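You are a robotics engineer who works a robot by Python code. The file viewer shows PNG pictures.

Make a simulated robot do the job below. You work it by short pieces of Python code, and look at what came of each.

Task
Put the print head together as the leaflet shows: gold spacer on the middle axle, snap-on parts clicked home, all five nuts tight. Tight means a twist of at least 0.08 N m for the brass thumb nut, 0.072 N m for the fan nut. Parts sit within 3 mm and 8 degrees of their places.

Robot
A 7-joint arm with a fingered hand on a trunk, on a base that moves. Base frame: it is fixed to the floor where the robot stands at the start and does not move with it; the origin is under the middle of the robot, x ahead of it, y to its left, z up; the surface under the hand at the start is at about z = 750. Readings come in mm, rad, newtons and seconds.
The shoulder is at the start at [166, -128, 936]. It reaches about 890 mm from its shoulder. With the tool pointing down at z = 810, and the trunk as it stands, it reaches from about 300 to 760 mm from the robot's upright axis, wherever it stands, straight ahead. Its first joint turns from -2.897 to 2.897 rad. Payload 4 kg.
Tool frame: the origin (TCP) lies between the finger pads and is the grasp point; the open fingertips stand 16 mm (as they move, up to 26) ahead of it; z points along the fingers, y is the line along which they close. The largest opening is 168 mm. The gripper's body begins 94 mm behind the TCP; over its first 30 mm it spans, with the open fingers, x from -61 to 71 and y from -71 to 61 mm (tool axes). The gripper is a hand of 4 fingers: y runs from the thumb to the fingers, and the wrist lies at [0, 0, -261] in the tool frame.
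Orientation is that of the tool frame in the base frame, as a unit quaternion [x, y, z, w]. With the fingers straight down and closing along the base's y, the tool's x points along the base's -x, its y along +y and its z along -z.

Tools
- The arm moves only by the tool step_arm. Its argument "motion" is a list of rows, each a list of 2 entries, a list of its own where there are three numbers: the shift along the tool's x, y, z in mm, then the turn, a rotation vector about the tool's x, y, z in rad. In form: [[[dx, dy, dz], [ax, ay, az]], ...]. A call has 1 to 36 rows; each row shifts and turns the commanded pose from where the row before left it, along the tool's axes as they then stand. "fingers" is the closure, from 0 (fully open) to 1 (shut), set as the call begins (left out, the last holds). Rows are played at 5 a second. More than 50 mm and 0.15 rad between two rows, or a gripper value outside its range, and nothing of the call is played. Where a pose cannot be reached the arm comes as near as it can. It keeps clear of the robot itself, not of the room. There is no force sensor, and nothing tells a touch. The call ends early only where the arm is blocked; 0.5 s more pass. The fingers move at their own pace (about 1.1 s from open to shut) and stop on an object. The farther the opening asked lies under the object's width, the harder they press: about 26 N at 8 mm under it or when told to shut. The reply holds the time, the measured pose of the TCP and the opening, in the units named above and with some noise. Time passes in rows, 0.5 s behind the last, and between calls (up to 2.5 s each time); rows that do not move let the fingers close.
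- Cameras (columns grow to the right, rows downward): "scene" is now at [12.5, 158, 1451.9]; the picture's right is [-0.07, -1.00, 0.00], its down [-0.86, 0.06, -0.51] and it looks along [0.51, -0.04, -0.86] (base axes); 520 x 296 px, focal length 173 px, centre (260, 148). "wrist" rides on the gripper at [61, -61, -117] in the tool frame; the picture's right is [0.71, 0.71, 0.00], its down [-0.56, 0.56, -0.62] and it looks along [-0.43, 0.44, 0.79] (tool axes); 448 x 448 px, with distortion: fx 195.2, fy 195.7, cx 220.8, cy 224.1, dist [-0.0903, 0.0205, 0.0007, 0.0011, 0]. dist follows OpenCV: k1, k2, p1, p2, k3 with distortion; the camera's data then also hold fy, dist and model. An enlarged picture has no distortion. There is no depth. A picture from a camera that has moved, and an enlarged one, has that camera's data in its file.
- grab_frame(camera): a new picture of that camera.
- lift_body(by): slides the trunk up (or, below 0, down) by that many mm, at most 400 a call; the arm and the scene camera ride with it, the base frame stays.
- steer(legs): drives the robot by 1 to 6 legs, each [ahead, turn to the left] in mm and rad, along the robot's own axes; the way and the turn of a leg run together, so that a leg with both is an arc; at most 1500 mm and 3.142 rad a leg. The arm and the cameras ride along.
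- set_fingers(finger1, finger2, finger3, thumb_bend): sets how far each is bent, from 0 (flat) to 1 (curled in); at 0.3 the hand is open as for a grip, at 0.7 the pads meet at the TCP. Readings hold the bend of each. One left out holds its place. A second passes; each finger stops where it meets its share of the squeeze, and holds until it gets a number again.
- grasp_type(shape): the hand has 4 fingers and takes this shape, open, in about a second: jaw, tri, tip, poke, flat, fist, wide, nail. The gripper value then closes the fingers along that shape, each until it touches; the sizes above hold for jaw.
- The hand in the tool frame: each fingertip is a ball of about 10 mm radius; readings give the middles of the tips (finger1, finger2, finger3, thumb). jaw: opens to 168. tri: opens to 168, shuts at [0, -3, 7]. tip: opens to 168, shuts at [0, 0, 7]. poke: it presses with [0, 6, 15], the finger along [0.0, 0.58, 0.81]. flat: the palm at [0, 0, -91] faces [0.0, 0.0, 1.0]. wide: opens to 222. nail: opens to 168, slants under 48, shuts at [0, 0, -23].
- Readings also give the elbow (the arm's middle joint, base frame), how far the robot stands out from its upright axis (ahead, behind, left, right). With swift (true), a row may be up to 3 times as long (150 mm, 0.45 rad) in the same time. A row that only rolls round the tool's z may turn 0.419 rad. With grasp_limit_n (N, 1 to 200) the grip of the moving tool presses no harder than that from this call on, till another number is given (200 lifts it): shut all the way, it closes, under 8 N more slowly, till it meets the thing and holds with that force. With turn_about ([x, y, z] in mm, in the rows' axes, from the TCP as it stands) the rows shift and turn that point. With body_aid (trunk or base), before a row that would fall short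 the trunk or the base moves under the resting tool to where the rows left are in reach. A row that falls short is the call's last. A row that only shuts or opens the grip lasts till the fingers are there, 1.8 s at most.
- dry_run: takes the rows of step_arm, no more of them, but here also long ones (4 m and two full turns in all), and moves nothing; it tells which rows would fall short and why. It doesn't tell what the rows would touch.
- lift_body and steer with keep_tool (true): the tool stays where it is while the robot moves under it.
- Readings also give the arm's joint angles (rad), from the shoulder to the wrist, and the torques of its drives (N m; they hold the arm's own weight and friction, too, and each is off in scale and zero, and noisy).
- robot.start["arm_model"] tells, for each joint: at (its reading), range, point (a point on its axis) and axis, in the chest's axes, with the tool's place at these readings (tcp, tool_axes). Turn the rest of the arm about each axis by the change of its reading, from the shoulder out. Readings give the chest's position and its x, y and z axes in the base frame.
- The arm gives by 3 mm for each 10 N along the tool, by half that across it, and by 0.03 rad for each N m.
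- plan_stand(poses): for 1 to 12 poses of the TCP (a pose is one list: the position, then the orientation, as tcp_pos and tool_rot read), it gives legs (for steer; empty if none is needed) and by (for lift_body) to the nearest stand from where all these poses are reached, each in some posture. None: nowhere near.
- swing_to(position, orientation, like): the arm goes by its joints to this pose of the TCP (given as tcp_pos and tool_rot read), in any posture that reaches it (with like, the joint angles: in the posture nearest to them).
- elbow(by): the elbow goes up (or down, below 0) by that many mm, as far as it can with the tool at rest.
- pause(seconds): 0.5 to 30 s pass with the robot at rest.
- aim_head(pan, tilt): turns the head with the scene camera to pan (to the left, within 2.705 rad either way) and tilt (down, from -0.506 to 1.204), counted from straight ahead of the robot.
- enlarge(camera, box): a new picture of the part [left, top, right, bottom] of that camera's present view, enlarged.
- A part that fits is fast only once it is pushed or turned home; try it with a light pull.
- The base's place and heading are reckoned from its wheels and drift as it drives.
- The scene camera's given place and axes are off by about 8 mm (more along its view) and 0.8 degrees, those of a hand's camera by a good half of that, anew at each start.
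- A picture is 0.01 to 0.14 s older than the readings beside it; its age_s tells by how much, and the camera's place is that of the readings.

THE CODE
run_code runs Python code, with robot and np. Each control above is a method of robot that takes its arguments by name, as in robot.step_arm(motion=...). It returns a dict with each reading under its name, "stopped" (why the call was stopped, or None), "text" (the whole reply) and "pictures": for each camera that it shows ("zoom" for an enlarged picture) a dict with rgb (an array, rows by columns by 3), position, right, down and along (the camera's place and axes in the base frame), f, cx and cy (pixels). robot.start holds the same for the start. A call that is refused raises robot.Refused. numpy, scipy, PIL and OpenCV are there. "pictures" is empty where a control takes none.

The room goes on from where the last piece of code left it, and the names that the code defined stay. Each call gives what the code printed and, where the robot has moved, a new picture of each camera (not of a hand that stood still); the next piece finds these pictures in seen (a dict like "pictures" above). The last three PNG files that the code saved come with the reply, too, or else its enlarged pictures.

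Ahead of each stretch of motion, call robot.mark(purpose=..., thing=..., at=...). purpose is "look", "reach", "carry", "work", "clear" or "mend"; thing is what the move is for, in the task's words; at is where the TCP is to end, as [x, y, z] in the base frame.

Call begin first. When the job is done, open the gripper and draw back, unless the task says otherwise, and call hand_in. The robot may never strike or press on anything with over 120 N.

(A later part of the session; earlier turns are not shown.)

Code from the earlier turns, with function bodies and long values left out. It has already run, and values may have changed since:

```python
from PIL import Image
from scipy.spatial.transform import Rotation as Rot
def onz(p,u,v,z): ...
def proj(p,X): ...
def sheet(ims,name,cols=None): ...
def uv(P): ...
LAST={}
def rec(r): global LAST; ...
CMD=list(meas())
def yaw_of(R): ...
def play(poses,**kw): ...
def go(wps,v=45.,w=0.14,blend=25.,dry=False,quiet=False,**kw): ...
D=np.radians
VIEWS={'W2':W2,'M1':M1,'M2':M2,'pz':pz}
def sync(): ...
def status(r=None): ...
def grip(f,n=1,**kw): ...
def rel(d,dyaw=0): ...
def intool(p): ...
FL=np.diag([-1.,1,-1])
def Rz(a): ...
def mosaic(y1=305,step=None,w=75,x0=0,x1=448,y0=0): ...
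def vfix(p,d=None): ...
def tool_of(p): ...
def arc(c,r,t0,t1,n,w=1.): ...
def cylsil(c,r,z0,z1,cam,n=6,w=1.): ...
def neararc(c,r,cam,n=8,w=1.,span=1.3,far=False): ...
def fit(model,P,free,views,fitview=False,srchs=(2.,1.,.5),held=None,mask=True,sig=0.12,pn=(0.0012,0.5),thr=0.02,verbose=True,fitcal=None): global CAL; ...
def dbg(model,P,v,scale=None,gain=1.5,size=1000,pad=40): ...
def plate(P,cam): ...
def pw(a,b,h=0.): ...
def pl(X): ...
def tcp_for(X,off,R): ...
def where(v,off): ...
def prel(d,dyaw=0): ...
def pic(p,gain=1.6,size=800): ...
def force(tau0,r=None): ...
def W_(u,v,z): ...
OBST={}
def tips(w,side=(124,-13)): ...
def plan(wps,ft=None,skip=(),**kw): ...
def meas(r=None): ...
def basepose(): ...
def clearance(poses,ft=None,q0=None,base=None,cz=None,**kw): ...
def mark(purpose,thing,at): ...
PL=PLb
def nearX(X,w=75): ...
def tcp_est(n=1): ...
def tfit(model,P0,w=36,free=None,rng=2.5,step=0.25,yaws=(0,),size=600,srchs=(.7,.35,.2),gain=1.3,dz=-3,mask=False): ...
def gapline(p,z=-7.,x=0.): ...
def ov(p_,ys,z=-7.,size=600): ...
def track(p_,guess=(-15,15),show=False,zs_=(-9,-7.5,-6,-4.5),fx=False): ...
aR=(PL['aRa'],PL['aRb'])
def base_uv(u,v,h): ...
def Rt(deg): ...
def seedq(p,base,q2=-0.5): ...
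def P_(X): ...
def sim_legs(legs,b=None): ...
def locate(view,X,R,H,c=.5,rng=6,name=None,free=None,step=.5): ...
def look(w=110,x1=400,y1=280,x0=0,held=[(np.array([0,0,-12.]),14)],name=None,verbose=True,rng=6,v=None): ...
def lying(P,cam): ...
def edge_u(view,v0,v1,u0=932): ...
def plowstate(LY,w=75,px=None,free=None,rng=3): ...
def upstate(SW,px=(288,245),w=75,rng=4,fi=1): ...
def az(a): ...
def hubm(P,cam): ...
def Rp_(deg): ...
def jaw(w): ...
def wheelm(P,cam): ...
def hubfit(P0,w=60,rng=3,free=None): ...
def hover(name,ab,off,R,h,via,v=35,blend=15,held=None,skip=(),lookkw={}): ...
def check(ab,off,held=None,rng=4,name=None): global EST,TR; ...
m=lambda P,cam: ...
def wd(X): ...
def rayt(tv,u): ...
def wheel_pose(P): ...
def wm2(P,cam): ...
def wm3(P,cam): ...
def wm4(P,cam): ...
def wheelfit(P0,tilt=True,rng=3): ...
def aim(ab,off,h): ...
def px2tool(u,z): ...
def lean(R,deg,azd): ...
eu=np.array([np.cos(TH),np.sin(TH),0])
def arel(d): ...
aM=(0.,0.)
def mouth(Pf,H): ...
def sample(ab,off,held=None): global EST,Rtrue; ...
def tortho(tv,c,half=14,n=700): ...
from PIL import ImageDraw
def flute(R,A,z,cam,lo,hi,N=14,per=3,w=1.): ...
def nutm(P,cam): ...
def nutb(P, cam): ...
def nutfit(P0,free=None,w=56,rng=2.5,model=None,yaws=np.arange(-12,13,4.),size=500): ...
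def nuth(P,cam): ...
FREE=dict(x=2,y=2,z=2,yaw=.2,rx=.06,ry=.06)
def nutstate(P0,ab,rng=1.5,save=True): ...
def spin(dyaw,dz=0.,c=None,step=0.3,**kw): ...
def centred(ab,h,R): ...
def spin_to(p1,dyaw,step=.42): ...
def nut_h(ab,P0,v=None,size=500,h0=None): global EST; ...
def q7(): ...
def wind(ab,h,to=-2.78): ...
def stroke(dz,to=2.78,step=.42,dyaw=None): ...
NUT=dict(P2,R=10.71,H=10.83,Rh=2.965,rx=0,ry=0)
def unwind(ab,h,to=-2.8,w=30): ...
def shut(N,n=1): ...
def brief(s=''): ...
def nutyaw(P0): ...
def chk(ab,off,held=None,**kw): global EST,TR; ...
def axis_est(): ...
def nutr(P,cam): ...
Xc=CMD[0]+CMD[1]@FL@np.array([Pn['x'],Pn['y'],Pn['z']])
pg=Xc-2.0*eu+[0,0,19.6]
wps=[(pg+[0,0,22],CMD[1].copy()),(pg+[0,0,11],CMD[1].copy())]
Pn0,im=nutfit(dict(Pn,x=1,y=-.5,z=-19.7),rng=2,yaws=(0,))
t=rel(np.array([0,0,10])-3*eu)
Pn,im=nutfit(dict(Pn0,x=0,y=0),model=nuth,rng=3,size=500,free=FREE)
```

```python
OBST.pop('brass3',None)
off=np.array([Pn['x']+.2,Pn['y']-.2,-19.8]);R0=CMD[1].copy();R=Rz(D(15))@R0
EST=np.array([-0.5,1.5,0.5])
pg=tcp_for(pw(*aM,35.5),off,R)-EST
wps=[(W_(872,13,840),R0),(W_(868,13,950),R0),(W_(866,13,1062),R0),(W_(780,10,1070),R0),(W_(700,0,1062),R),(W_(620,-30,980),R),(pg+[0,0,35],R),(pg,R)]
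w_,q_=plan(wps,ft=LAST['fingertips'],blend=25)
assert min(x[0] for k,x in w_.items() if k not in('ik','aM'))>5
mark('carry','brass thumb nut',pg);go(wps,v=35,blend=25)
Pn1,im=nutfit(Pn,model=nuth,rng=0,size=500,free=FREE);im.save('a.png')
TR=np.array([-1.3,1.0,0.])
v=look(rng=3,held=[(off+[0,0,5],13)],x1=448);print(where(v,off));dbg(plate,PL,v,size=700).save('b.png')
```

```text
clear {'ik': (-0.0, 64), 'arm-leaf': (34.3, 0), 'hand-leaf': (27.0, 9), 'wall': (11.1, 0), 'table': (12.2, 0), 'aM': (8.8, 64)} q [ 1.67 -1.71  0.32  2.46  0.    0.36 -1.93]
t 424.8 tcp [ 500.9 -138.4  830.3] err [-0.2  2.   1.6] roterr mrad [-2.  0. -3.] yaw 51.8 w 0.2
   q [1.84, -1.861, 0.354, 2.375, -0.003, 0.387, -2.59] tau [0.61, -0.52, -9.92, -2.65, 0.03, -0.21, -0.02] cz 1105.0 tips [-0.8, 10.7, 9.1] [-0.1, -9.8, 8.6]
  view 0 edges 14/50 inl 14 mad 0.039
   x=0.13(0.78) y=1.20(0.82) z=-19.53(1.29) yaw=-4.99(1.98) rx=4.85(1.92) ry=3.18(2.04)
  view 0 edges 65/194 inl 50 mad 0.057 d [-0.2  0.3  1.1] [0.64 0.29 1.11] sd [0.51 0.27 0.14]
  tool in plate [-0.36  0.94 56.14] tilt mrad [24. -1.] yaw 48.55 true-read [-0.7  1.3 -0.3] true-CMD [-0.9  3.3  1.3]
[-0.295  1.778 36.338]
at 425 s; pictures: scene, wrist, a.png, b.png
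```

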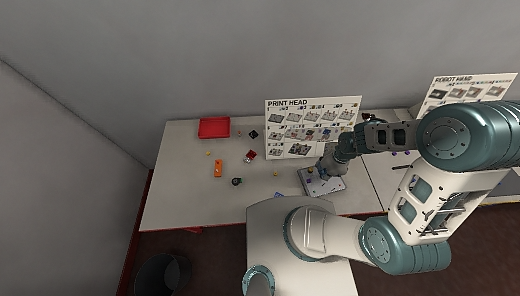

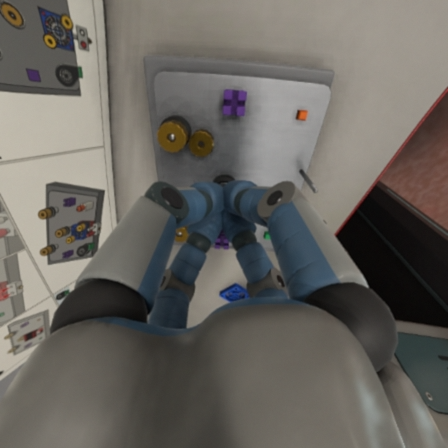

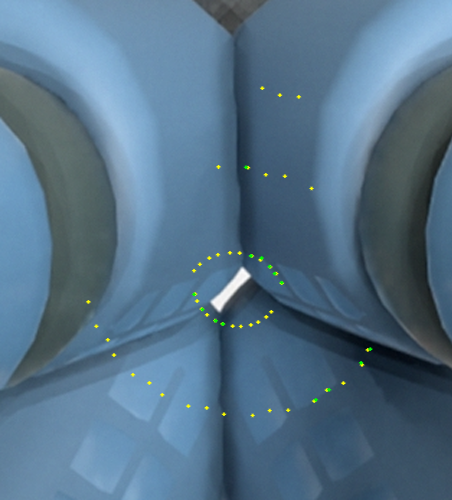

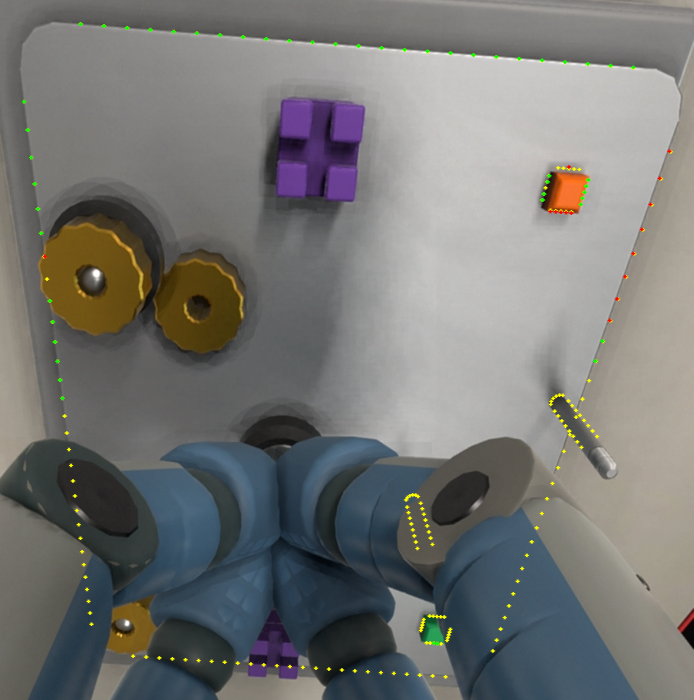

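```python
v=look(rng=2,held=[],x1=448);t,R_=tool_of(v)
X=onz(vfix(v),*proj(vfix(v),pw(20,-38,10.8)),PL['z']+10.8)
im=Image.fromarray(np.clip(v['rgb']*1.3,0,255).astype(np.uint8));
s=intool(robot.start['pictures']['wrist'])
Q=(R_@FL).T;cam=t+R_@FL@s['position']
x0=onz(s,201,143,-45);dirw=R_@FL@(x0-s['position']);Xw=cam+dirw*((PL['z']+10.8-cam[2])/dirw[2]);print(pl(Xw))
Xt=Q@(Xw-[0,0,10.8]-t)
Pq,im=nutfit(dict(NUT,x=Xt[0],y=Xt[1],z=Xt[2],yaw=0,rx=.018,ry=.018),rng=2.5,w=50,free=dict(x=2,y=2,z=1,yaw=.2,rx=.05,ry=.05));im.save('a.png')
NP=where(v,[Pq['x'],Pq['y'],Pq['z']]);print(NP,np.linalg.norm(NP[:2]-aR),np.degrees(np.arctan2(*(aR-NP[:2])[::-1])))
dbg(plate,PL,v,size=700).save('b.png')
```

```text
view 0 edges 65/194 inl 51 mad 0.059 d [-0.2  0.3  1.1] [0.63 0.3  1.11] sd [0.51 0.27 0.14]
  tool in plate [-0.37  0.94 56.15] tilt mrad [24. -1.] yaw 48.55 true-read [-0.7  1.3 -0.2] true-CMD [-0.9  3.3  1.3]
[ 21.253 -37.203  10.8  ]
  view 0 edges 66/68 inl 66 mad 0.013
   x=-13.91(0.08) y=-39.52(0.07) z=-57.16(0.28) yaw=-5.81(0.34) rx=0.98(0.38) ry=1.31(0.32)
[ 21.421 -35.697  -0.471] 20.733782190543728 -26.45166532527449
at 425 s; pictures: a.png, b.png
```

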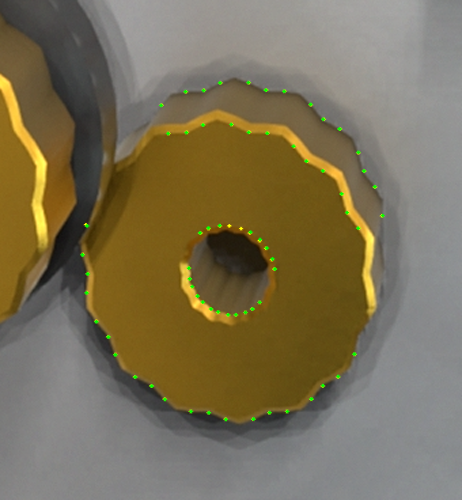

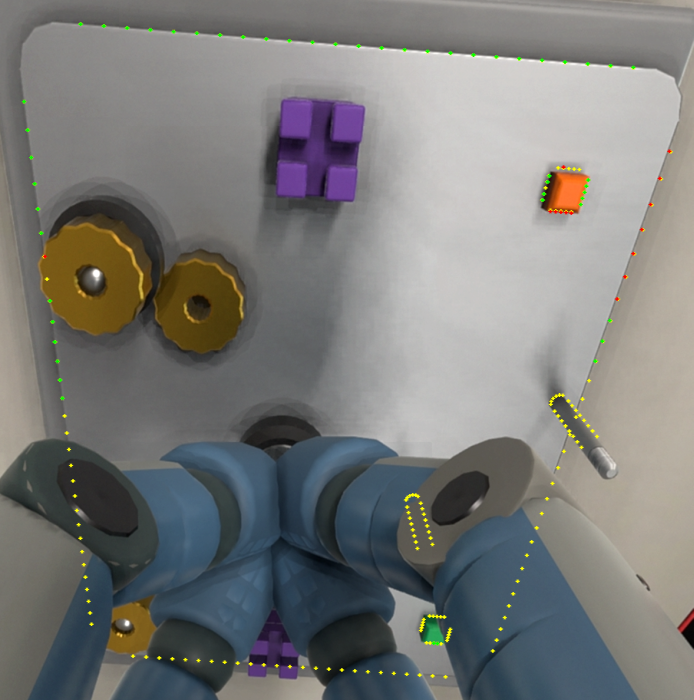

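```python
print({k:OBST[k] for k in ('aM','aR','aL','sF','sB','cR','cL')})
for k in ('aR','aL'): OBST[k]=(*OBST[k][:2],12,PL['z']+31)
OBST['wM']=(*OBST['aM'][:2],12,PL['z']+19)
b=sim_legs([[-110,0]])
def Rpl(yaw,ln=0):
    """plate yaw, top of the hand leaning along the tool's -x"""
    return Rot.from_rotvec(Rz(PL['yaw']+D(yaw))@[0,-D(ln),0]).as_matrix()@Rp_(yaw)
for th in (80,85,90):
  for ln in (6,10,14):
    R=Rpl(th-90,ln);p=tcp_for(pw(21.4,-36.3,9.6),[0,0,-9.3],R);print(th,ln,end=' ')
    clearance([(p,R)],tips(26),base=b,q0=seedq(p,b,-1.3))
```

```text
{'aM': (np.float64(500.62457187508596), np.float64(-138.0485886178958), 2.5, np.float64(804.9048989995164)), 'aR': (np.float64(543.0588400343562), np.float64(-180.67472759502658), 2.5, np.float64(804.9048989995164)), 'aL': (np.float64(537.7952508348103), np.float64(-91.23851621024369), 2.5, np.float64(804.9048989995164)), 'sF': (np.float64(430.63037096974784), np.float64(-157.9938095899273), 2.5, np.float64(815.9048989995164)), 'sB': (np.float64(460.7908894537361), np.float64(-124.25446868384259), 2.5, np.float64(815.9048989995164)), 'cR': (np.float64(501.4317647896538), np.float64(-206.10994652088414), 11.3, np.float64(789.4048989995164)), 'cL': (np.float64(495.0610227890175), np.float64(-70.46615947420729), 11.3, np.float64(790.0934076315315))}
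   [111.  85.] 0.1
80 6 clear {'ik': (-0.0, 0), 'arm-leaf': (204.4, 0), 'hand-leaf': (0.9, 0), 'wall': (269.6, 0), 'table': (23.3, 0), 'aR': (2.3, 0), 'sF': (-3.0, 0), 'cR': (-2.7, 0), 'wM': (2.3, 0), 'plate': (-0.6, 0)} q [ 1.67 -1.59  0.69  1.95 -0.03  0.42 -1.  ]
80 10 clear {'ik': (-0.0, 0), 'arm-leaf': (219.5, 0), 'hand-leaf': (7.4, 0), 'wall': (272.3, 0), 'table': (21.4, 0), 'aM': (9.4, 0), 'aR': (2.4, 0), 'sF': (-2.9, 0), 'cR': (-3.3, 0), 'wM': (1.5, 0), 'plate': (-0.6, 0)} q [ 1.71 -1.63  0.67  2.   -0.03  0.32 -1.01]
80 14 clear {'ik': (-0.0, 0), 'arm-leaf': (233.8, 0), 'hand-leaf': (14.3, 0), 'wall': (275.6, 0), 'table': (12.6, 0), 'aM': (7.8, 0), 'aR': (2.5, 0), 'sF': (-6.1, 0), 'cR': (-4.0, 0), 'wM': (0.6, 0), 'plate': (-0.7, 0)} q [ 1.75 -1.66  0.65  2.05 -0.04  0.21 -1.02]
85 6 clear {'ik': (-0.0, 0), 'arm-leaf': (203.9, 0), 'hand-leaf': (1.5, 0), 'wall': (270.2, 0), 'table': (23.3, 0), 'aM': (7.8, 0), 'aR': (0.7, 0), 'sF': (2.1, 0), 'cR': (-0.8, 0), 'wM': (-0.1, 0), 'plate': (-0.6, 0)} q [ 1.67 -1.59  0.69  1.94 -0.04  0.43 -1.09]
85 10 clear {'ik': (-0.0, 0), 'arm-leaf': (219.0, 0), 'hand-leaf': (7.9, 0), 'wall': (273.0, 0), 'table': (21.4, 0), 'aM': (6.2, 0), 'aR': (0.9, 0), 'sF': (1.8, 0), 'cR': (-1.5, 0), 'wM': (-1.0, 0), 'plate': (-0.6, 0)} q [ 1.71 -1.62  0.67  1.99 -0.05  0.33 -1.11]
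85 14 clear {'ik': (-0.0, 0), 'arm-leaf': (233.2, 0), 'hand-leaf': (14.8, 0), 'wall': (276.3, 0), 'table': (12.6, 0), 'aM': (4.7, 0), 'aR': (1.0, 0), 'sF': (0.4, 0), 'cR': (-2.3, 0), 'wM': (-1.8, 0), 'plate': (-0.7, 0)} q [ 1.76 -1.65  0.66  2.04 -0.07  0.22 -1.12]
90 6 clear {'ik': (-0.0, 0), 'arm-leaf': (203.3, 0), 'hand-leaf': (2.8, 0), 'wall': (271.8, 0), 'table': (23.3, 0), 'aM': (4.7, 0), 'aR': (-0.8, 0), 'sF': (9.4, 0), 'cR': (1.4, 0), 'wM': (-2.5, 0), 'plate': (-0.6, 0)} q [ 1.67 -1.59  0.69  1.93 -0.04  0.44 -1.18]
90 10 clear {'ik': (-0.0, 0), 'arm-leaf': (218.1, 0), 'hand-leaf': (9.3, 0), 'wall': (274.5, 0), 'table': (21.4, 0), 'aM': (3.1, 0), 'aR': (-0.7, 0), 'sF': (9.0, 0), 'cR': (0.6, 0), 'wM': (-3.3, 0), 'plate': (-0.6, 0)} q [ 1.72 -1.61  0.68  1.98 -0.07  0.34 -1.2 ]
90 14 clear {'ik': (-0.0, 0), 'arm-leaf': (232.1, 0), 'hand-leaf': (16.1, 0), 'wall': (277.8, 0), 'table': (12.6, 0), 'aM': (1.5, 0), 'aR': (-0.6, 0), 'sF': (8.3, 0), 'cR': (-0.3, 0), 'wM': (-4.1, 0), 'plate': (-0.7, 0)} q [ 1.76 -1.64  0.67  2.03 -0.09  0.24 -1.22]
at 425 s; pictures: none, as the robot has not moved
```

```python
R=Rpl(-6,9);EST=np.array([-0.9,2.5,0.8])
p=tcp_for(pw(21.4,-36.3,9.6+72),[0,0,-9.3],R)-EST
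mark('mend','brass thumb nut',p)
go([(CMD[0]+[0,0,14],CMD[1].copy()),(p,R)],v=30,blend=10)
r=rec(robot.steer(legs=[[-110,0]],keep_tool=True));print(r['text'][:300]);status(r)
print(basepose(),uv(np.array([*basepose()[0][:2],0])))
```

```text
t 427.4 tcp [ 525.1 -174.   865.3] err [1.6 1.5 1.4] roterr mrad [-4. -1. -2.] yaw -2.9 w 0.2
   q [1.946, -1.817, 0.264, 2.325, -0.033, 0.4, -1.772] tau [0.44, -1.04, -9.83, -3.3, 0.01, -0.24, -0.09] cz 1104.0 tips [0.4, 10.1, 9.2] [0.2, -8.9, 9.5]
time_s: 430.4
tcp_pos: [527.3, -176.5, 866.6]
tool_rot: [0.026, 0.997, -0.004, 0.077]
grip_width: 0.2
shape: jaw
bend: [0.68, 0.69, 0.68, 0.7]
fingertips: [[11.1, -0.5, 8.9], [0.4, 10.1, 9.2], [-11.9, 0.1, 7.4], [0.2, -8.9, 9.5]]
joint angles: [1.695, -1.623, 0.449, 2.021, -0.024, 0.517, -1.717]
joi
t 430.4 tcp [ 527.3 -176.5  866.6] err [ 3.8 -1.   2.7] roterr mrad [-4.  3. -4.] yaw -3.0 w 0.2
   q [1.695, -1.623, 0.449, 2.021, -0.024, 0.517, -1.717] tau [0.62, -0.42, -12.45, -4.09, -0.11, -0.35, -0.05] cz 1104.1 tips [0.4, 10.1, 9.2] [0.2, -8.9, 9.5]
((np.float64(124.3), np.float64(68.0), np.float64(-0.14137378321547261)), np.float64(1104.1)) [113.689  84.563   0.   ]
at 430 s; pictures: scene, wrist
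```

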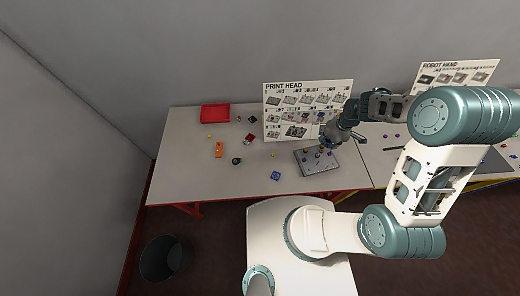

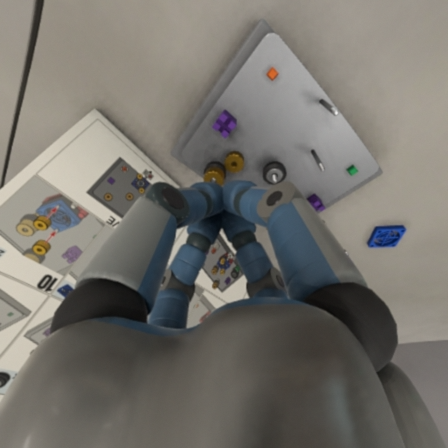

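```python
sync();CMD[0]=tcp_est().copy();CMD[1]=R.copy()
v=look(rng=7,held=[],x1=400,w=75,name='top2');dbg(plate,PL,v,size=900).save('a.png')
t,R_=tool_of(v);print('rot true-read mrad',1000*Rot.from_matrix(R_@meas()[1].T).as_rotvec())
```

```text
view 0 edges 91/194 inl 61 mad 0.044 d [-0.9  0.2  1. ] [3.37 0.63 1.14] sd [0.41 0.51 0.24]
  tool in plate [ 22.67 -36.02  91.83] tilt mrad [153.2 -19.7] yaw -6.30 true-read [-2.   3.8 -0.9] true-CMD [-1.   3.8 -0.2]
rot true-read mrad [ 1.116 -0.884 -1.47 ]
at 435 s; pictures: a.png
```

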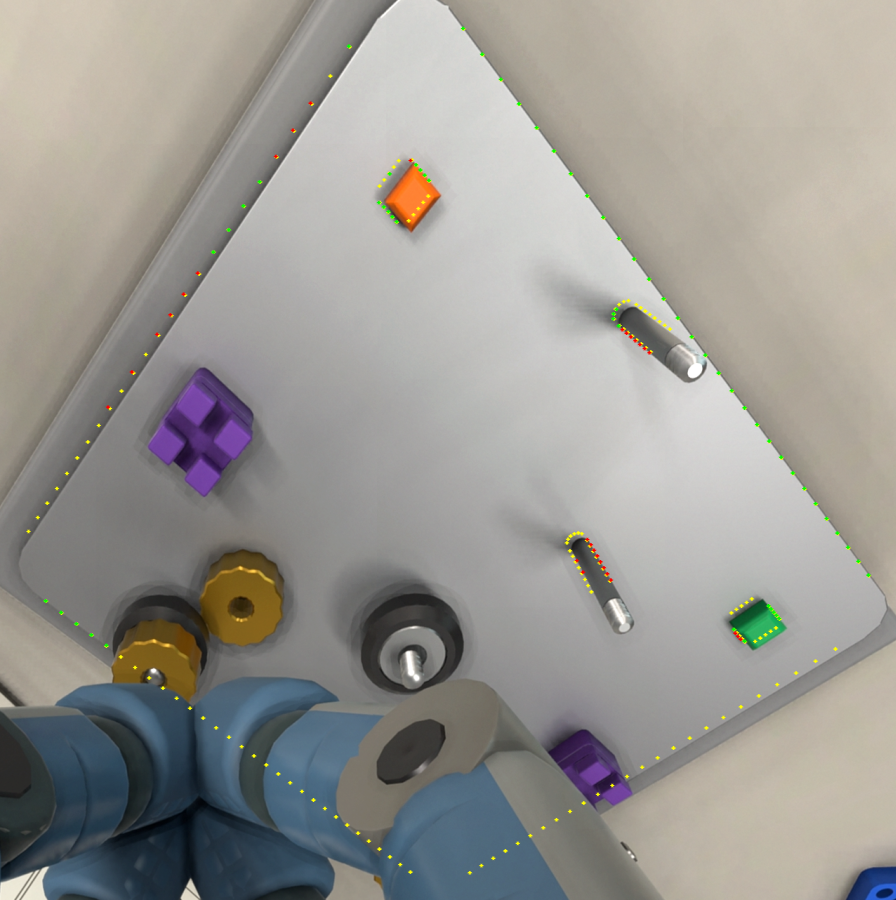

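```python
import io,contextlib,re,copy
def fit_from(v,e,pn=(0.003,3),srchs=(1.8,1.2,.6,.4)):
    v['d']=np.zeros(6);p0=vfix(v)['position'];J=np.array([vfix(v,np.r_[0,0,0,e_])['position']-p0 for e_ in np.eye(3)]).T
    v['d'][3:]=np.linalg.solve(J,e)
    s=io.StringIO()
    with contextlib.redirect_stdout(s): fit(plate,PL,{},[v],fitview=True,srchs=srchs,pn=pn,verbose=True)
    m=re.search(r'inl (\d+) mad ([\d.]+)',s.getvalue());return int(m.group(1)),float(m.group(2)),v['d'].copy(),s.getvalue()
def look(w=110,x1=448,y1=280,x0=0,held=[],name=None,verbose=True,rng=1.5,v=None,pn=(0.003,3)):
    v=v or mosaic(w=w,x0=x0,x1=x1,y1=y1);v['held']=held
    g=[0] if rng==0 else np.arange(-rng,rng+.1,1.5)
    res=[fit_from(v,TR+[dx,dy,0],pn) for dx in g for dy in g]
    b=max(res,key=lambda r:r[0]-100*r[1]);v['d']=b[2]
    if name: VIEWS[name]=v
    t,R=tool_of(v)
    if verbose: print(b[3].strip(),'| starts',sorted([r[0] for r in res])[::-1][:9]);print('  tool in plate',pl(t).round(2),'tilt mrad',((Rz(PL['yaw']).T@R[:,2])[:2]*1000).round(1),'yaw %.2f'%np.degrees(yaw_of(R)-PL['yaw']),'true-read',(t-v['read'][0]).round(1),'true-CMD',(t-CMD[0]).round(1))
    return v
import time;t0=time.time()
TR=np.array([-2,1.5,0.]);v=look(v=v,rng=3,pn=(.006,4));print(time.time()-t0);dbg(plate,PL,v,size=900).save('a.png')
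t,R_=tool_of(v);print('rot true-read mrad',1000*Rot.from_matrix(R_@meas()[1].T).as_rotvec())
```

```text
view 0 edges 143/194 inl 126 mad 0.072 d [-1.7  0.9  1.4] [ 2.25 -0.65  1.05] sd [0.27 0.37 0.18] | starts [126, 126, 126, 126, 126, 126, 126, 126, 96]
  tool in plate [ 22.65 -37.44  91.2 ] tilt mrad [153.4 -18.6] yaw -6.28 true-read [-2.   2.3 -1.5] true-CMD [-1.   2.4 -0.8]
16.50637412071228
rot true-read mrad [ 2.218 -1.017 -1.204]
at 435 s; pictures: a.png
```

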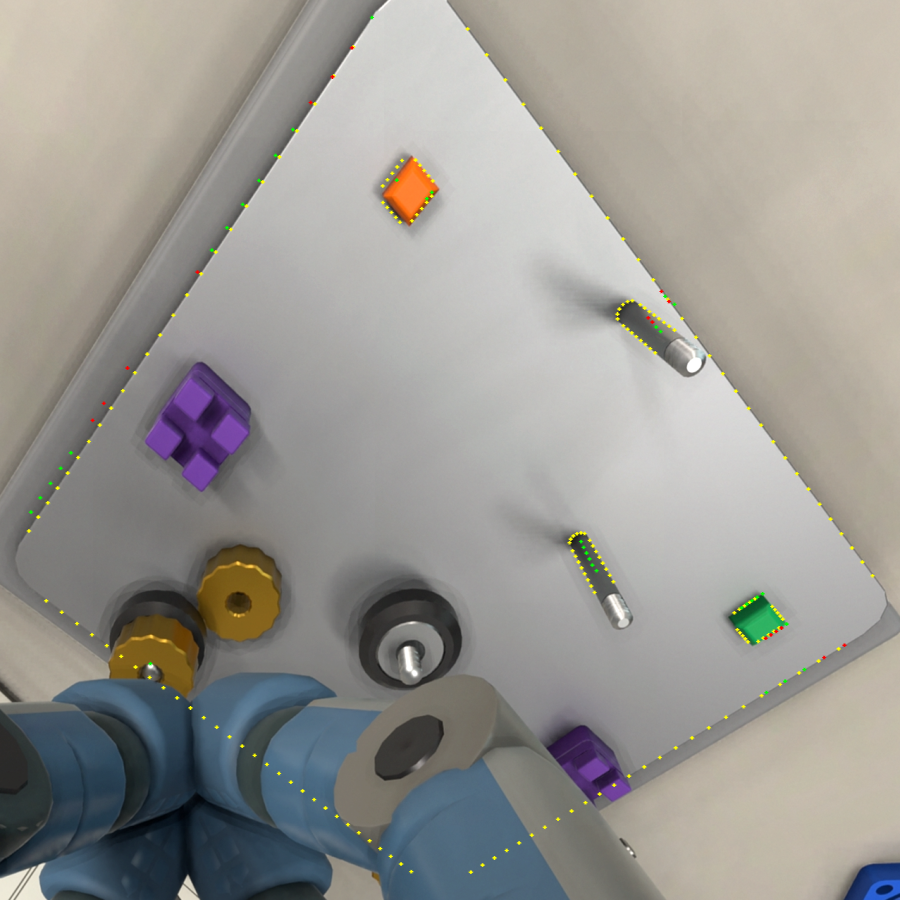

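```python
def look(w=110,x1=448,y1=280,x0=0,held=[],name=None,verbose=True,rng=1.5,v=None,pn=(0.003,3)):
    v=v or mosaic(w=w,x0=x0,x1=x1,y1=y1);v['held']=held
    g=[(0,0)]+([(rng,rng),(-rng,rng),(rng,-rng),(-rng,-rng)] if rng else [])
    res=[(fit_from(v,TR+[dx,dy,0],pn),dx,dy) for dx,dy in g]
    b,dx,dy=max(res,key=lambda r:r[0][0]-100*r[0][1]);b=fit_from(v,TR+[dx,dy,0],pn)
    if name: VIEWS[name]=v
    t,R=tool_of(v)
    if verbose: print(b[3].strip(),'| starts',[r[0][0] for r in res]);print('  tool in plate',pl(t).round(2),'tilt mrad',((Rz(PL['yaw']).T@R[:,2])[:2]*1000).round(1),'yaw %.2f'%np.degrees(yaw_of(R)-PL['yaw']),'true-read',(t-v['read'][0]).round(1),'true-CMD',(t-CMD[0]).round(1))
    return v
TR=np.array([-1.6,2.3,-.8]);EST=np.array([-1.0,2.4,-.8]);Rtrue=R_
Q=(R_@FL).T;Xt=Q@(pw(21.4,-36,0)-t);rv=Rot.from_matrix(Q).as_euler('ZYX')
print(Xt,rv)
Pq,im=nutfit(dict(NUT,x=Xt[0],y=Xt[1],z=Xt[2],yaw=0,rx=0,ry=D(9)),rng=1.5,w=40,free=dict(x=2,y=2,z=.3,yaw=.2,rx=.02,ry=.02));im.save('b.png')
NP=where(v,[Pq['x'],Pq['y'],Pq['z']]);print(NP)
r=rec(robot.grasp_type(shape='tip'));print(r['time_s'],r['fingertips'])
grip(1-27/168,1,grasp_limit_n=200);print(LAST['fingertips'])
```

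```text
[-15.477   1.449 -89.888] [0.054 0.155 0.01 ]
  view 0 edges 70/70 inl 70 mad 0.017
   x=-15.93(0.07) y=1.63(0.09) z=-89.92(0.23) yaw=-2.53(0.36) rx=-0.61(0.36) ry=9.64(0.32)
[ 20.984 -35.771  -0.096]
439.5 [[120.3, -0.1, -8.7], [0.1, 87.1, 10.0], [-115.6, 0.3, -4.6], [0.1, -92.0, 7.6]]
t 442.5 tcp [ 527.2 -176.4  866.6] err [0.9 0.2 0.7] roterr mrad [-4.  3. -4.] yaw -3.0 w 25.7
   q [1.695, -1.623, 0.449, 2.021, -0.024, 0.517, -1.717] tau [0.16, -0.38, -12.66, -4.28, -0.04, -0.26, -0.04] cz 1104.1 tips [-0.1, 23.1, 7.0] [-0.4, -23.4, 7.1]
[[124.3, 0.1, -12.7], [-0.1, 23.1, 7.0], [-123.5, 0.4, -11.6], [-0.4, -23.4, 7.1]]
at 443 s; pictures: scene, wrist, b.png
```

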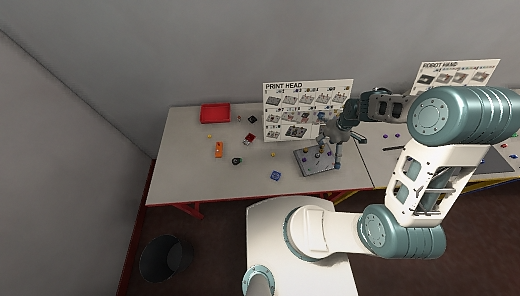

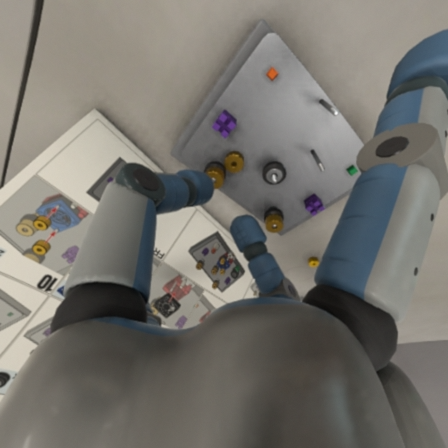

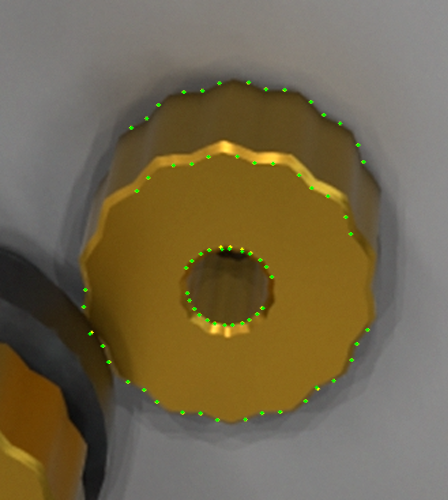

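```python
BALL=np.array([0.5,0,-9.3])
t=aim(NP[:2],BALL,23.)
plan([t],ft=tips(26))
mark('mend','brass thumb nut',t[0]);go([t],v=18);tau0=np.array(LAST['joint torques'])
v=look(held=[]);t_,R_=tool_of(v);EST=.5*EST+.5*(t_-CMD[0]);Rtrue=R_;print('ball',where(v,BALL))
pic(nearX([0,0,-15],110),1.4,700).save('a.png');print(LAST['fingertips'])
```

```text
clear {'ik': (-0.0, 6), 'arm-leaf': (222.1, 6), 'hand-leaf': (12.8, 6), 'wall': (268.2, 0), 'table': (37.4, 6), 'aR': (2.1, 5), 'sF': (7.6, 6), 'cR': (3.0, 6), 'wM': (4.9, 6)} q [ 1.69 -1.6   0.62  2.01 -0.05  0.38 -1.09]
t 443.9 tcp [ 520.9 -174.3  806.1] err [-1.7  0.6 -0.7] roterr mrad [-4.  3. -4.] yaw -3.0 w 25.3
   q [1.677, -1.607, 0.606, 2.046, -0.023, 0.335, -1.719] tau [0.53, -1.08, -13.38, -3.26, 0.03, -0.41, -0.08] cz 1104.1 tips [-0.1, 23.1, 7.0] [-0.4, -23.4, 7.1]
view 0 edges 97/194 inl 94 mad 0.048 d [-0.8 -1.   0.5] [1.49 0.45 1.45] sd [0.24 0.25 0.11] | starts [44, 94, 57, 94, 55]
  tool in plate [ 18.47 -35.32  31.61] tilt mrad [154.  -20.9] yaw -6.34 true-read [ 0.1  2.  -0.6] true-CMD [-1.6  2.6 -1.3]
ball [ 20.39  -35.568  22.502]
[[124.3, 0.1, -12.7], [-0.1, 23.1, 7.0], [-123.5, 0.4, -11.6], [-0.4, -23.4, 7.1]]
at 444 s; pictures: scene, wrist, a.png
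```

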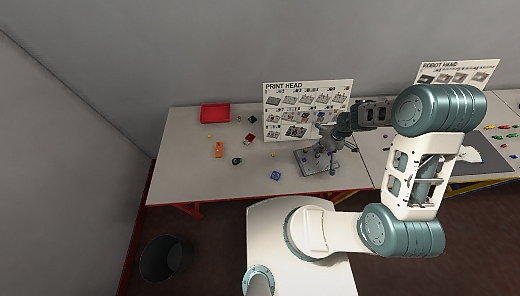

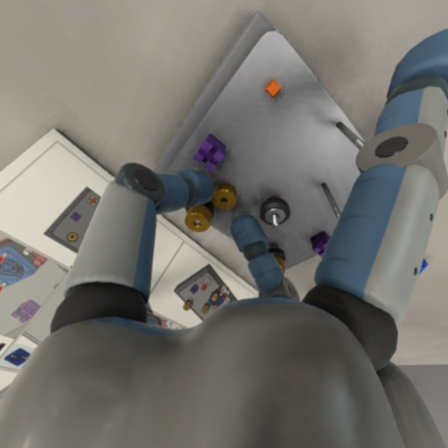

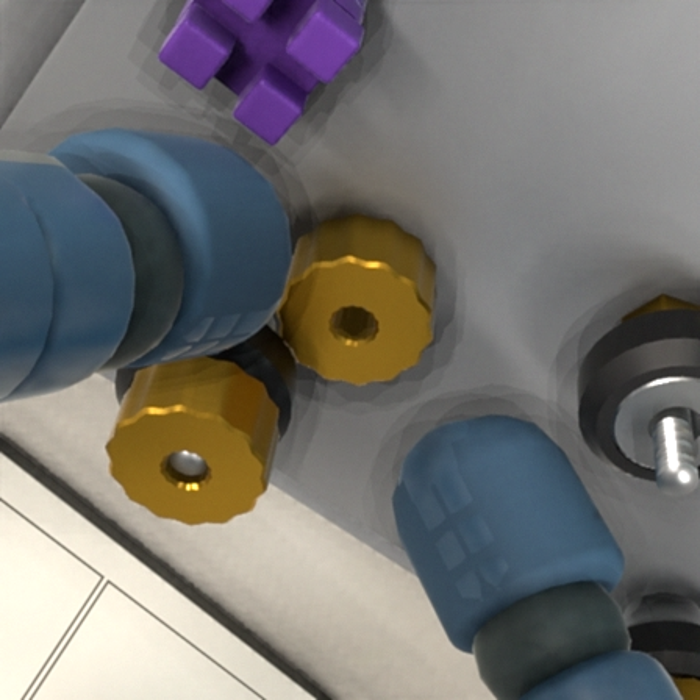

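```python
t=aim(NP[:2],BALL,8.9);go([t],v=4);print(force(tau0),LAST['fingertips'])
TR=np.array([-.8,2.1,-.6]);v=look(held=[]);t_,R_=tool_of(v);print('ball',where(v,BALL))
pic(nearX([0,0,-12],110),1.4,600).save('a.png')
```

```text
t 445.3 tcp [ 522.3 -175.6  795.1] err [-0.6 -0.7  2.1] roterr mrad [-2.  1. -4.] yaw -3.0 w 25.9
   q [1.669, -1.599, 0.646, 2.039, -0.024, 0.302, -1.721] tau [-0.22, -0.03, -10.89, -2.86, 0.05, -0.24, -0.09] cz 1104.2 tips [-0.1, 23.1, 7.0] [-0.4, -23.4, 7.1]
[ 0.732 -0.168 -6.394] [[124.3, 0.1, -12.7], [-0.1, 23.1, 7.0], [-123.9, 0.1, -12.4], [-0.4, -23.4, 7.1]]
view 0 edges 74/194 inl 73 mad 0.053 d [ 0.8 -1.8 -0.5] [2.11 0.03 2.33] sd [0.26 0.24 0.14] | starts [73, 73, 39, 73, 37]
  tool in plate [ 19.65 -35.73  19.45] tilt mrad [156.  -21.7] yaw -6.29 true-read [-0.1  3.  -1.7] true-CMD [-0.7  2.3  0.4]
ball [ 21.59  -35.989  10.344]
at 445 s; pictures: scene, wrist, a.png
```

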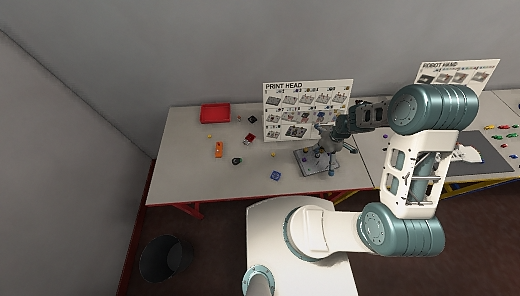

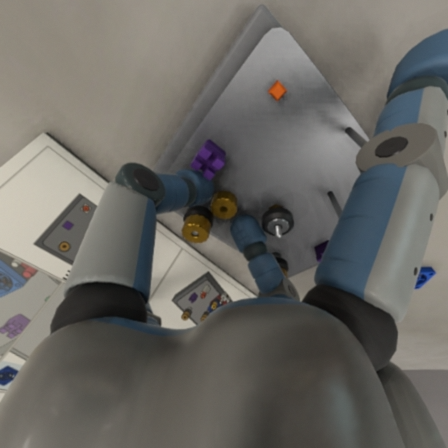

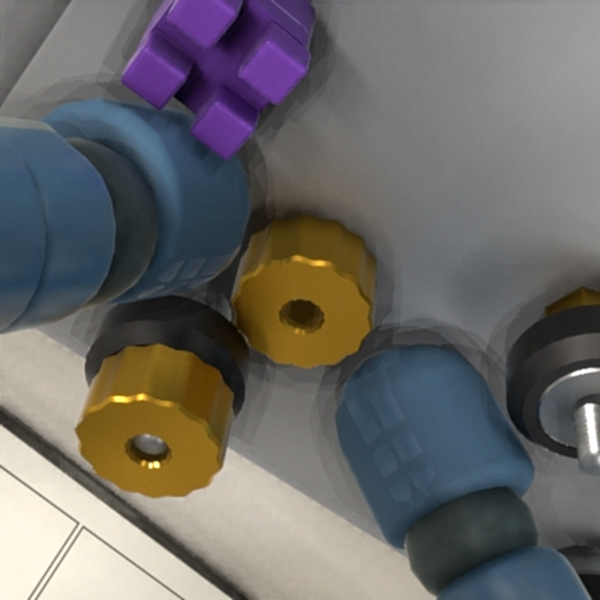

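```python
go([rel([0,0,.6])],v=3,quiet=True)
grip(1.0,6,grasp_limit_n=2.5);print(force(tau0),LAST['fingertips'])
P0=dict(NUT,x=3,y=0,z=-19.2,yaw=Pq['yaw'],rx=0,ry=D(9))
def nutp(P,cam):
    R,A,c,Rh,H=P['R'],P['A'],P['c'],P['Rh'],P['H'];N=P.get('N',14)
    E=[flute(R,A,H-c,cam,95,180,N),flute(R-c,A,H,cam,0,55,N),flute(Rh,A*.3,H-c,cam,105,180,N,per=2),flute(Rh+c,A*.3,H,cam,0,70,N,per=2),flute(R,A,c,cam,0,60,N)];out=[]
    for i,(p_,t_,w_) in enumerate(E):
        q=(Rz(P['yaw'])@p_.T).T;ok=np.ones(len(q),bool) if i in(2,3) else (q[:,1]>-4)&((q[:,1]<7)|(q[:,0]<0))
        out.append((p_,t_,w_*ok))
    return out
Pn,im=nutfit(P0,model=nutp,rng=2.5,free=FREE);im.save('a.png')
```

```text
t 447.4 tcp [ 522.4 -175.8  794.6] err [-0.5 -0.9  1. ] roterr mrad [ 0.  3. -1.] yaw -2.9 w 19.0
   q [1.667, -1.597, 0.646, 2.039, -0.023, 0.302, -1.723] tau [-0.02, -0.82, -13.12, -3.07, -0.16, -0.32, -0.01] cz 1104.1 tips [0.3, 19.5, 5.6] [0.3, -18.3, 5.2]
[-0.069  0.596 -0.56 ] [[116.7, 0.0, -6.5], [0.3, 19.5, 5.6], [-115.0, -0.1, -6.2], [0.3, -18.3, 5.2]]
  view 0 edges 21/45 inl 17 mad 0.061
   x=3.99(0.56) y=-0.82(0.57) z=-17.14(0.94) yaw=-6.91(0.92) rx=0.48(1.59) ry=9.69(0.77)
at 447 s; pictures: scene, wrist, a.png
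```

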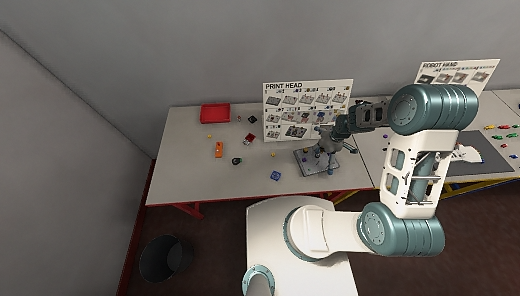

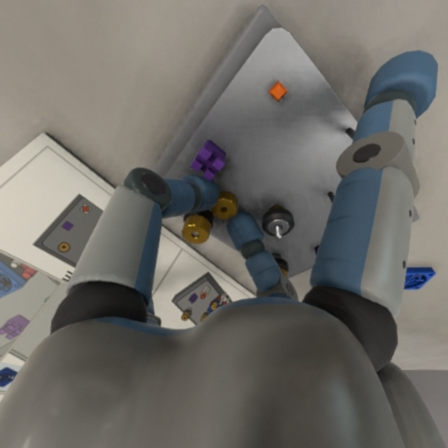

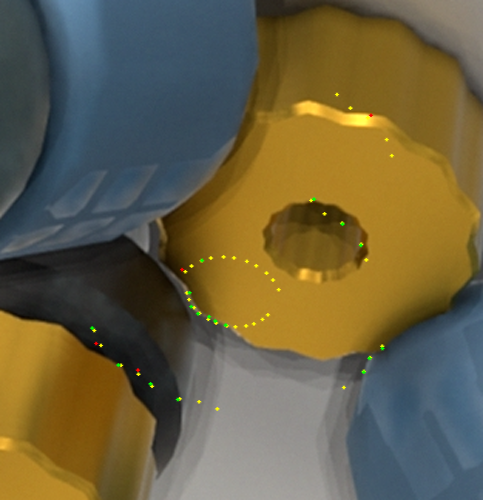

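```python
Pn,im=nutfit(dict(P0,x=-1.8,y=0.3),model=nutp,rng=2.5,free=FREE)
t1=prel([-3,1,1.2]);t2=prel([-3.5,1.2,8])
mark('carry','brass thumb nut',t2[0]);go([t1,t2],v=2.5,blend=1.5);print(force(tau0),LAST['fingertips'])
Pn,im=nutfit(Pn,model=nutp,rng=2.5,free=FREE);im.save('a.png')
```

```text
view 0 edges 42/44 inl 41 mad 0.035
   x=-1.75(0.29) y=0.45(0.39) z=-18.98(0.59) yaw=-3.99(0.78) rx=-1.46(0.88) ry=8.67(0.44)
t 448.8 tcp [ 518.2 -172.6  801.3] err [-1.2  1.3 -0.3] roterr mrad [-4.  1. -4.] yaw -3.0 w 19.0
   q [1.672, -1.606, 0.614, 2.058, -0.021, 0.316, -1.717] tau [0.0, -0.6, -13.08, -3.34, -0.02, -0.22, -0.06] cz 1104.1 tips [0.3, 19.5, 5.6] [0.3, -18.3, 5.2]
[-0.408  0.238 -0.03 ] [[117.3, 0.3, -6.3], [0.3, 19.5, 5.6], [-114.0, 0.1, -5.6], [0.3, -18.3, 5.2]]
  view 0 edges 41/45 inl 40 mad 0.017
   x=-2.06(0.23) y=0.36(0.31) z=-18.60(0.47) yaw=-3.39(0.75) rx=-0.90(0.79) ry=9.34(0.41)
at 449 s; pictures: scene, wrist, a.png
```

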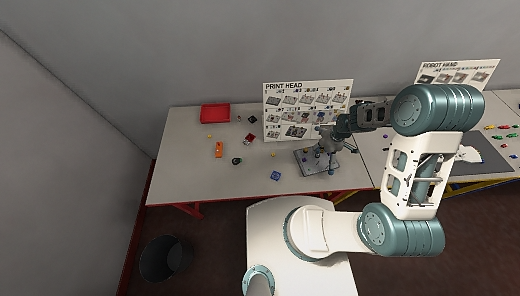

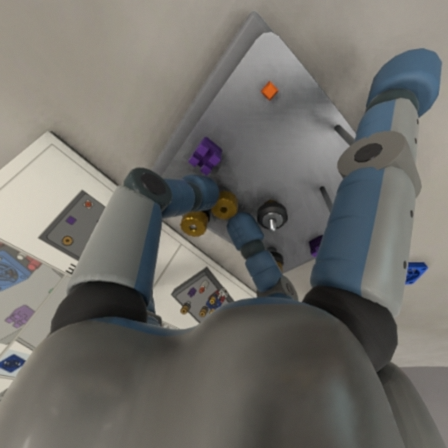

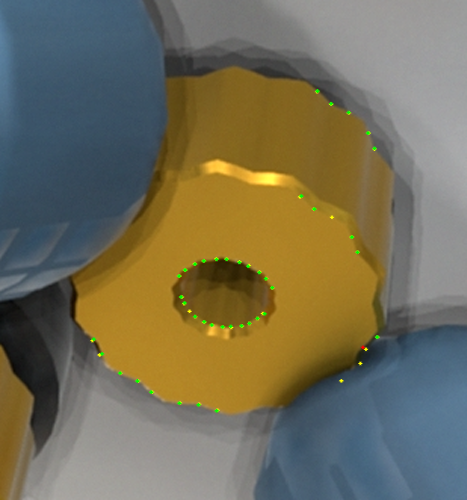

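```python
off=np.array([Pn['x'],Pn['y'],Pn['z']]);EST=np.array([-1.1,2.4,-.6])
t=aim(aM,off,34.)
wps=[(np.r_[CMD[0][:2],t[0][2]+1],CMD[1].copy()),(t[0]+[0,0,4],t[1]),t]
plan(wps,ft=LAST['fingertips'],blend=5)
mark('carry','brass thumb nut',t[0]);go(wps,v=11,blend=5);tau0=np.array(LAST['joint torques'])
Pn,im=nutfit(Pn,model=nutp,rng=1,free=FREE);im.save('a.png');off=np.array([Pn['x'],Pn['y'],Pn['z']])
v=look(held=[(off+[0,0,5],13)]);print(where(v,off));dbg(plate,PL,v,size=700).save('b.png')
```

```text
clear {'ik': (-0.0, 7), 'arm-leaf': (224.7, 0), 'hand-leaf': (18.6, 0), 'wall': (283.7, 0), 'table': (31.6, 0), 'aM': (7.4, 0), 'aR': (2.2, 0), 'sF': (4.9, 0), 'cR': (3.6, 0), 'wM': (3.6, 0)} q [ 1.68 -1.68  0.49  2.15 -0.03  0.37 -1.  ]
t 450.9 tcp [ 500.7 -139.2  827.3] err [-0.2  1.5  0.1] roterr mrad [-4.  1. -4.] yaw -3.0 w 19.0
   q [1.717, -1.74, 0.496, 2.145, -0.007, 0.346, -1.634] tau [-0.19, -0.3, -11.73, -3.61, -0.09, -0.39, 0.03] cz 1104.4 tips [0.3, 19.5, 5.6] [0.3, -18.3, 5.2]
  view 0 edges 44/45 inl 43 mad 0.024
   x=-1.97(0.22) y=0.47(0.30) z=-18.91(0.45) yaw=-3.64(0.66) rx=-0.85(0.78) ry=9.48(0.39)
view 0 edges 141/194 inl 130 mad 0.031 d [-2.   1.1  1.5] [ 1.46 -0.59  0.62] sd [0.18 0.26 0.1 ] | starts [130, 130, 99, 130, 130]
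  tool in plate [-0.66 -0.27 52.86] tilt mrad [154.8 -18.8] yaw -6.28 true-read [-0.7  0.8 -0.5] true-CMD [-0.9  2.3 -0.4]
[ 0.385  0.05  33.877]
at 451 s; pictures: scene, wrist, a.png, b.png
```

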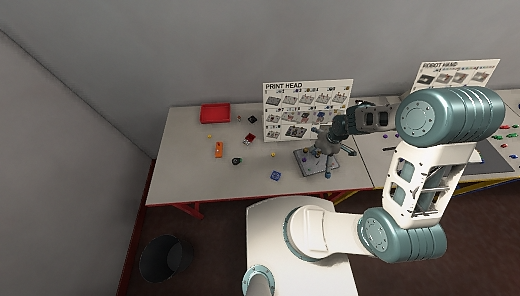

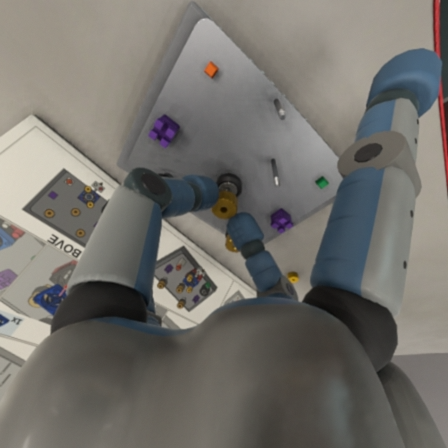

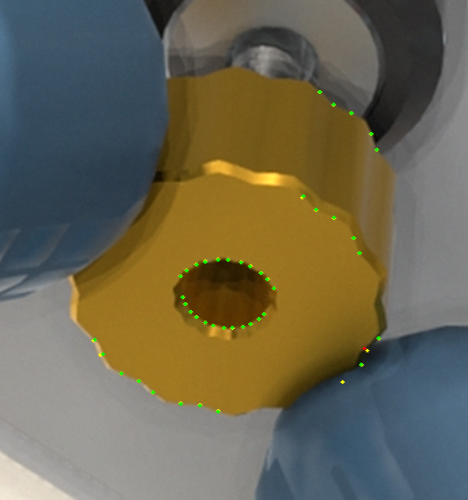

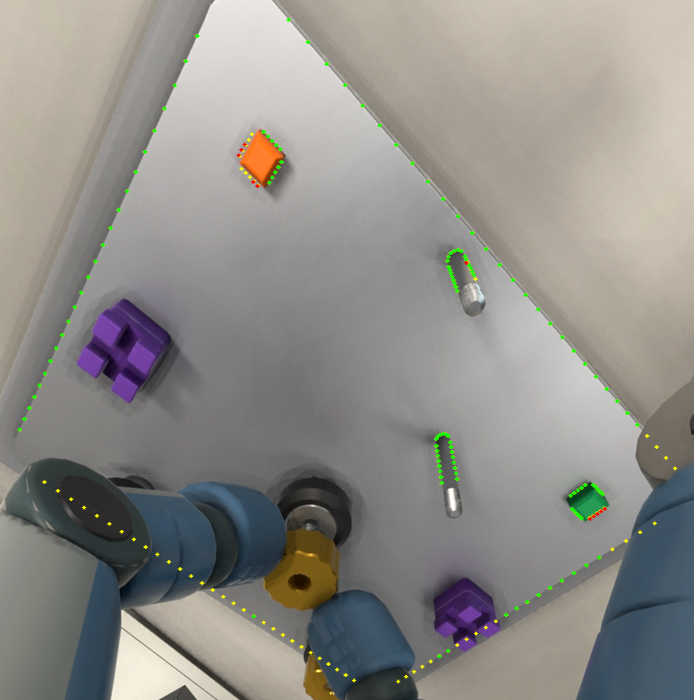

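```python
Rtrue=tool_of(v)[1];EST=np.array([-1.05,2.37,-.55]);ES=[EST.copy()]*3
status(play([aim(aM,off,h) for h in [32.6,31.6,30.8,30.2,29.6,29.0,28.4,28]]))
Pn1,im=nutfit(Pn,model=nutp,rng=1.5,yaws=(0,),free=FREE);im.save('a.png');print(force(tau0))
```

```text
t 452.6 tcp [ 500.8 -140.1  821.6] err [0.2 0.7 0.2] roterr mrad [-4.  1. -4.] yaw -3.0 w 19.0
   q [1.714, -1.737, 0.513, 2.145, -0.007, 0.328, -1.634] tau [-0.23, -0.29, -12.42, -3.49, -0.02, -0.35, -0.05] cz 1104.4 tips [0.3, 19.5, 5.6] [0.3, -18.3, 5.2]
  view 0 edges 43/45 inl 42 mad 0.023
   x=-2.02(0.22) y=0.44(0.30) z=-18.80(0.46) yaw=-3.59(0.72) rx=-0.73(0.78) ry=9.53(0.39)
[-0.566 -0.115  1.849]
at 453 s; pictures: scene, wrist, a.png
```

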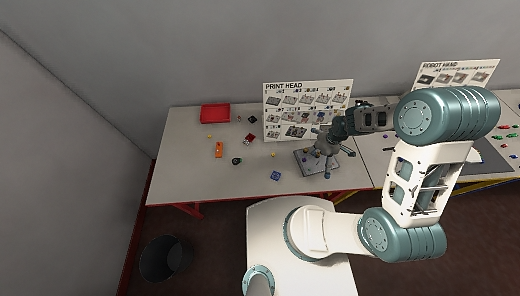

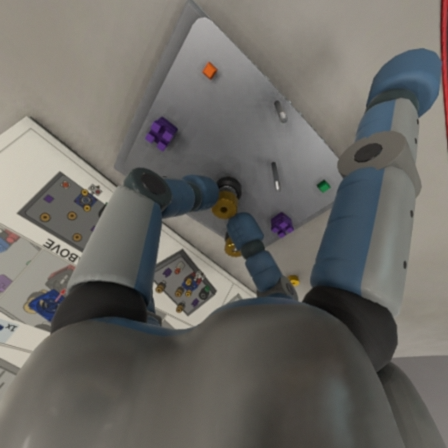

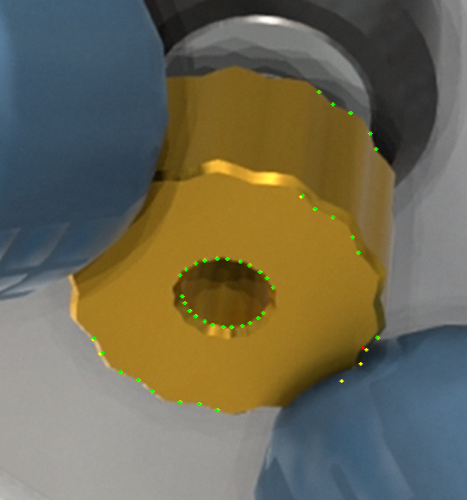

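```python
v=look(held=[(off+[0,0,5],13)],w=75,x0=150,x1=380,y0=0) if False else look(held=[(off+[0,0,5],13)],w=75)
print(where(v,off))
def studm(P,cam):
    return [arc((0,0,0),P['r0'],0,2*np.pi,12),neararc((0,0,-P['c']),P['r'],cam,n=8,span=1.2,far=True)]+cylsil((0,0),P['r'],-10,-P['c']-.5,cam,n=6)
p=vfix(v);ims=[]
for nm,ab in (('sB',(-39,16)),('sF',(-71,-16))):
    u=proj(p,pw(*ab,34));c=Image.fromarray(np.clip(v['rgb']*1.3,0,255).astype(np.uint8)).crop((u[0]-120,u[1]-150,u[0]+120,u[1]+150)).resize((480,600),Image.BICUBIC);dr=ImageDraw.Draw(c)
    for h_ in range(20,48,2):
        q=(proj(p,pw(*ab,h_))-u+[120,150])*2;dr.ellipse([q[0]-1.5,q[1]-1.5,q[0]+1.5,q[1]+1.5],fill='red');dr.text((q[0]+45,q[1]-5),str(h_),fill='red')
    ims.append(c)
sheet(ims,'a.png',2)
```

```text
view 0 edges 140/194 inl 131 mad 0.032 d [-0.7  1.3  1.8] [1.99 0.03 0.52] sd [0.17 0.24 0.09] | starts [131, 131, 106, 131, 131]
  tool in plate [-0.73 -0.2  46.97] tilt mrad [153.7 -19.5] yaw -6.28 true-read [-0.9  1.8 -0.7] true-CMD [-0.7  2.5 -0.6]
[ 0.296  0.104 27.988]
at 453 s; pictures: a.png
```

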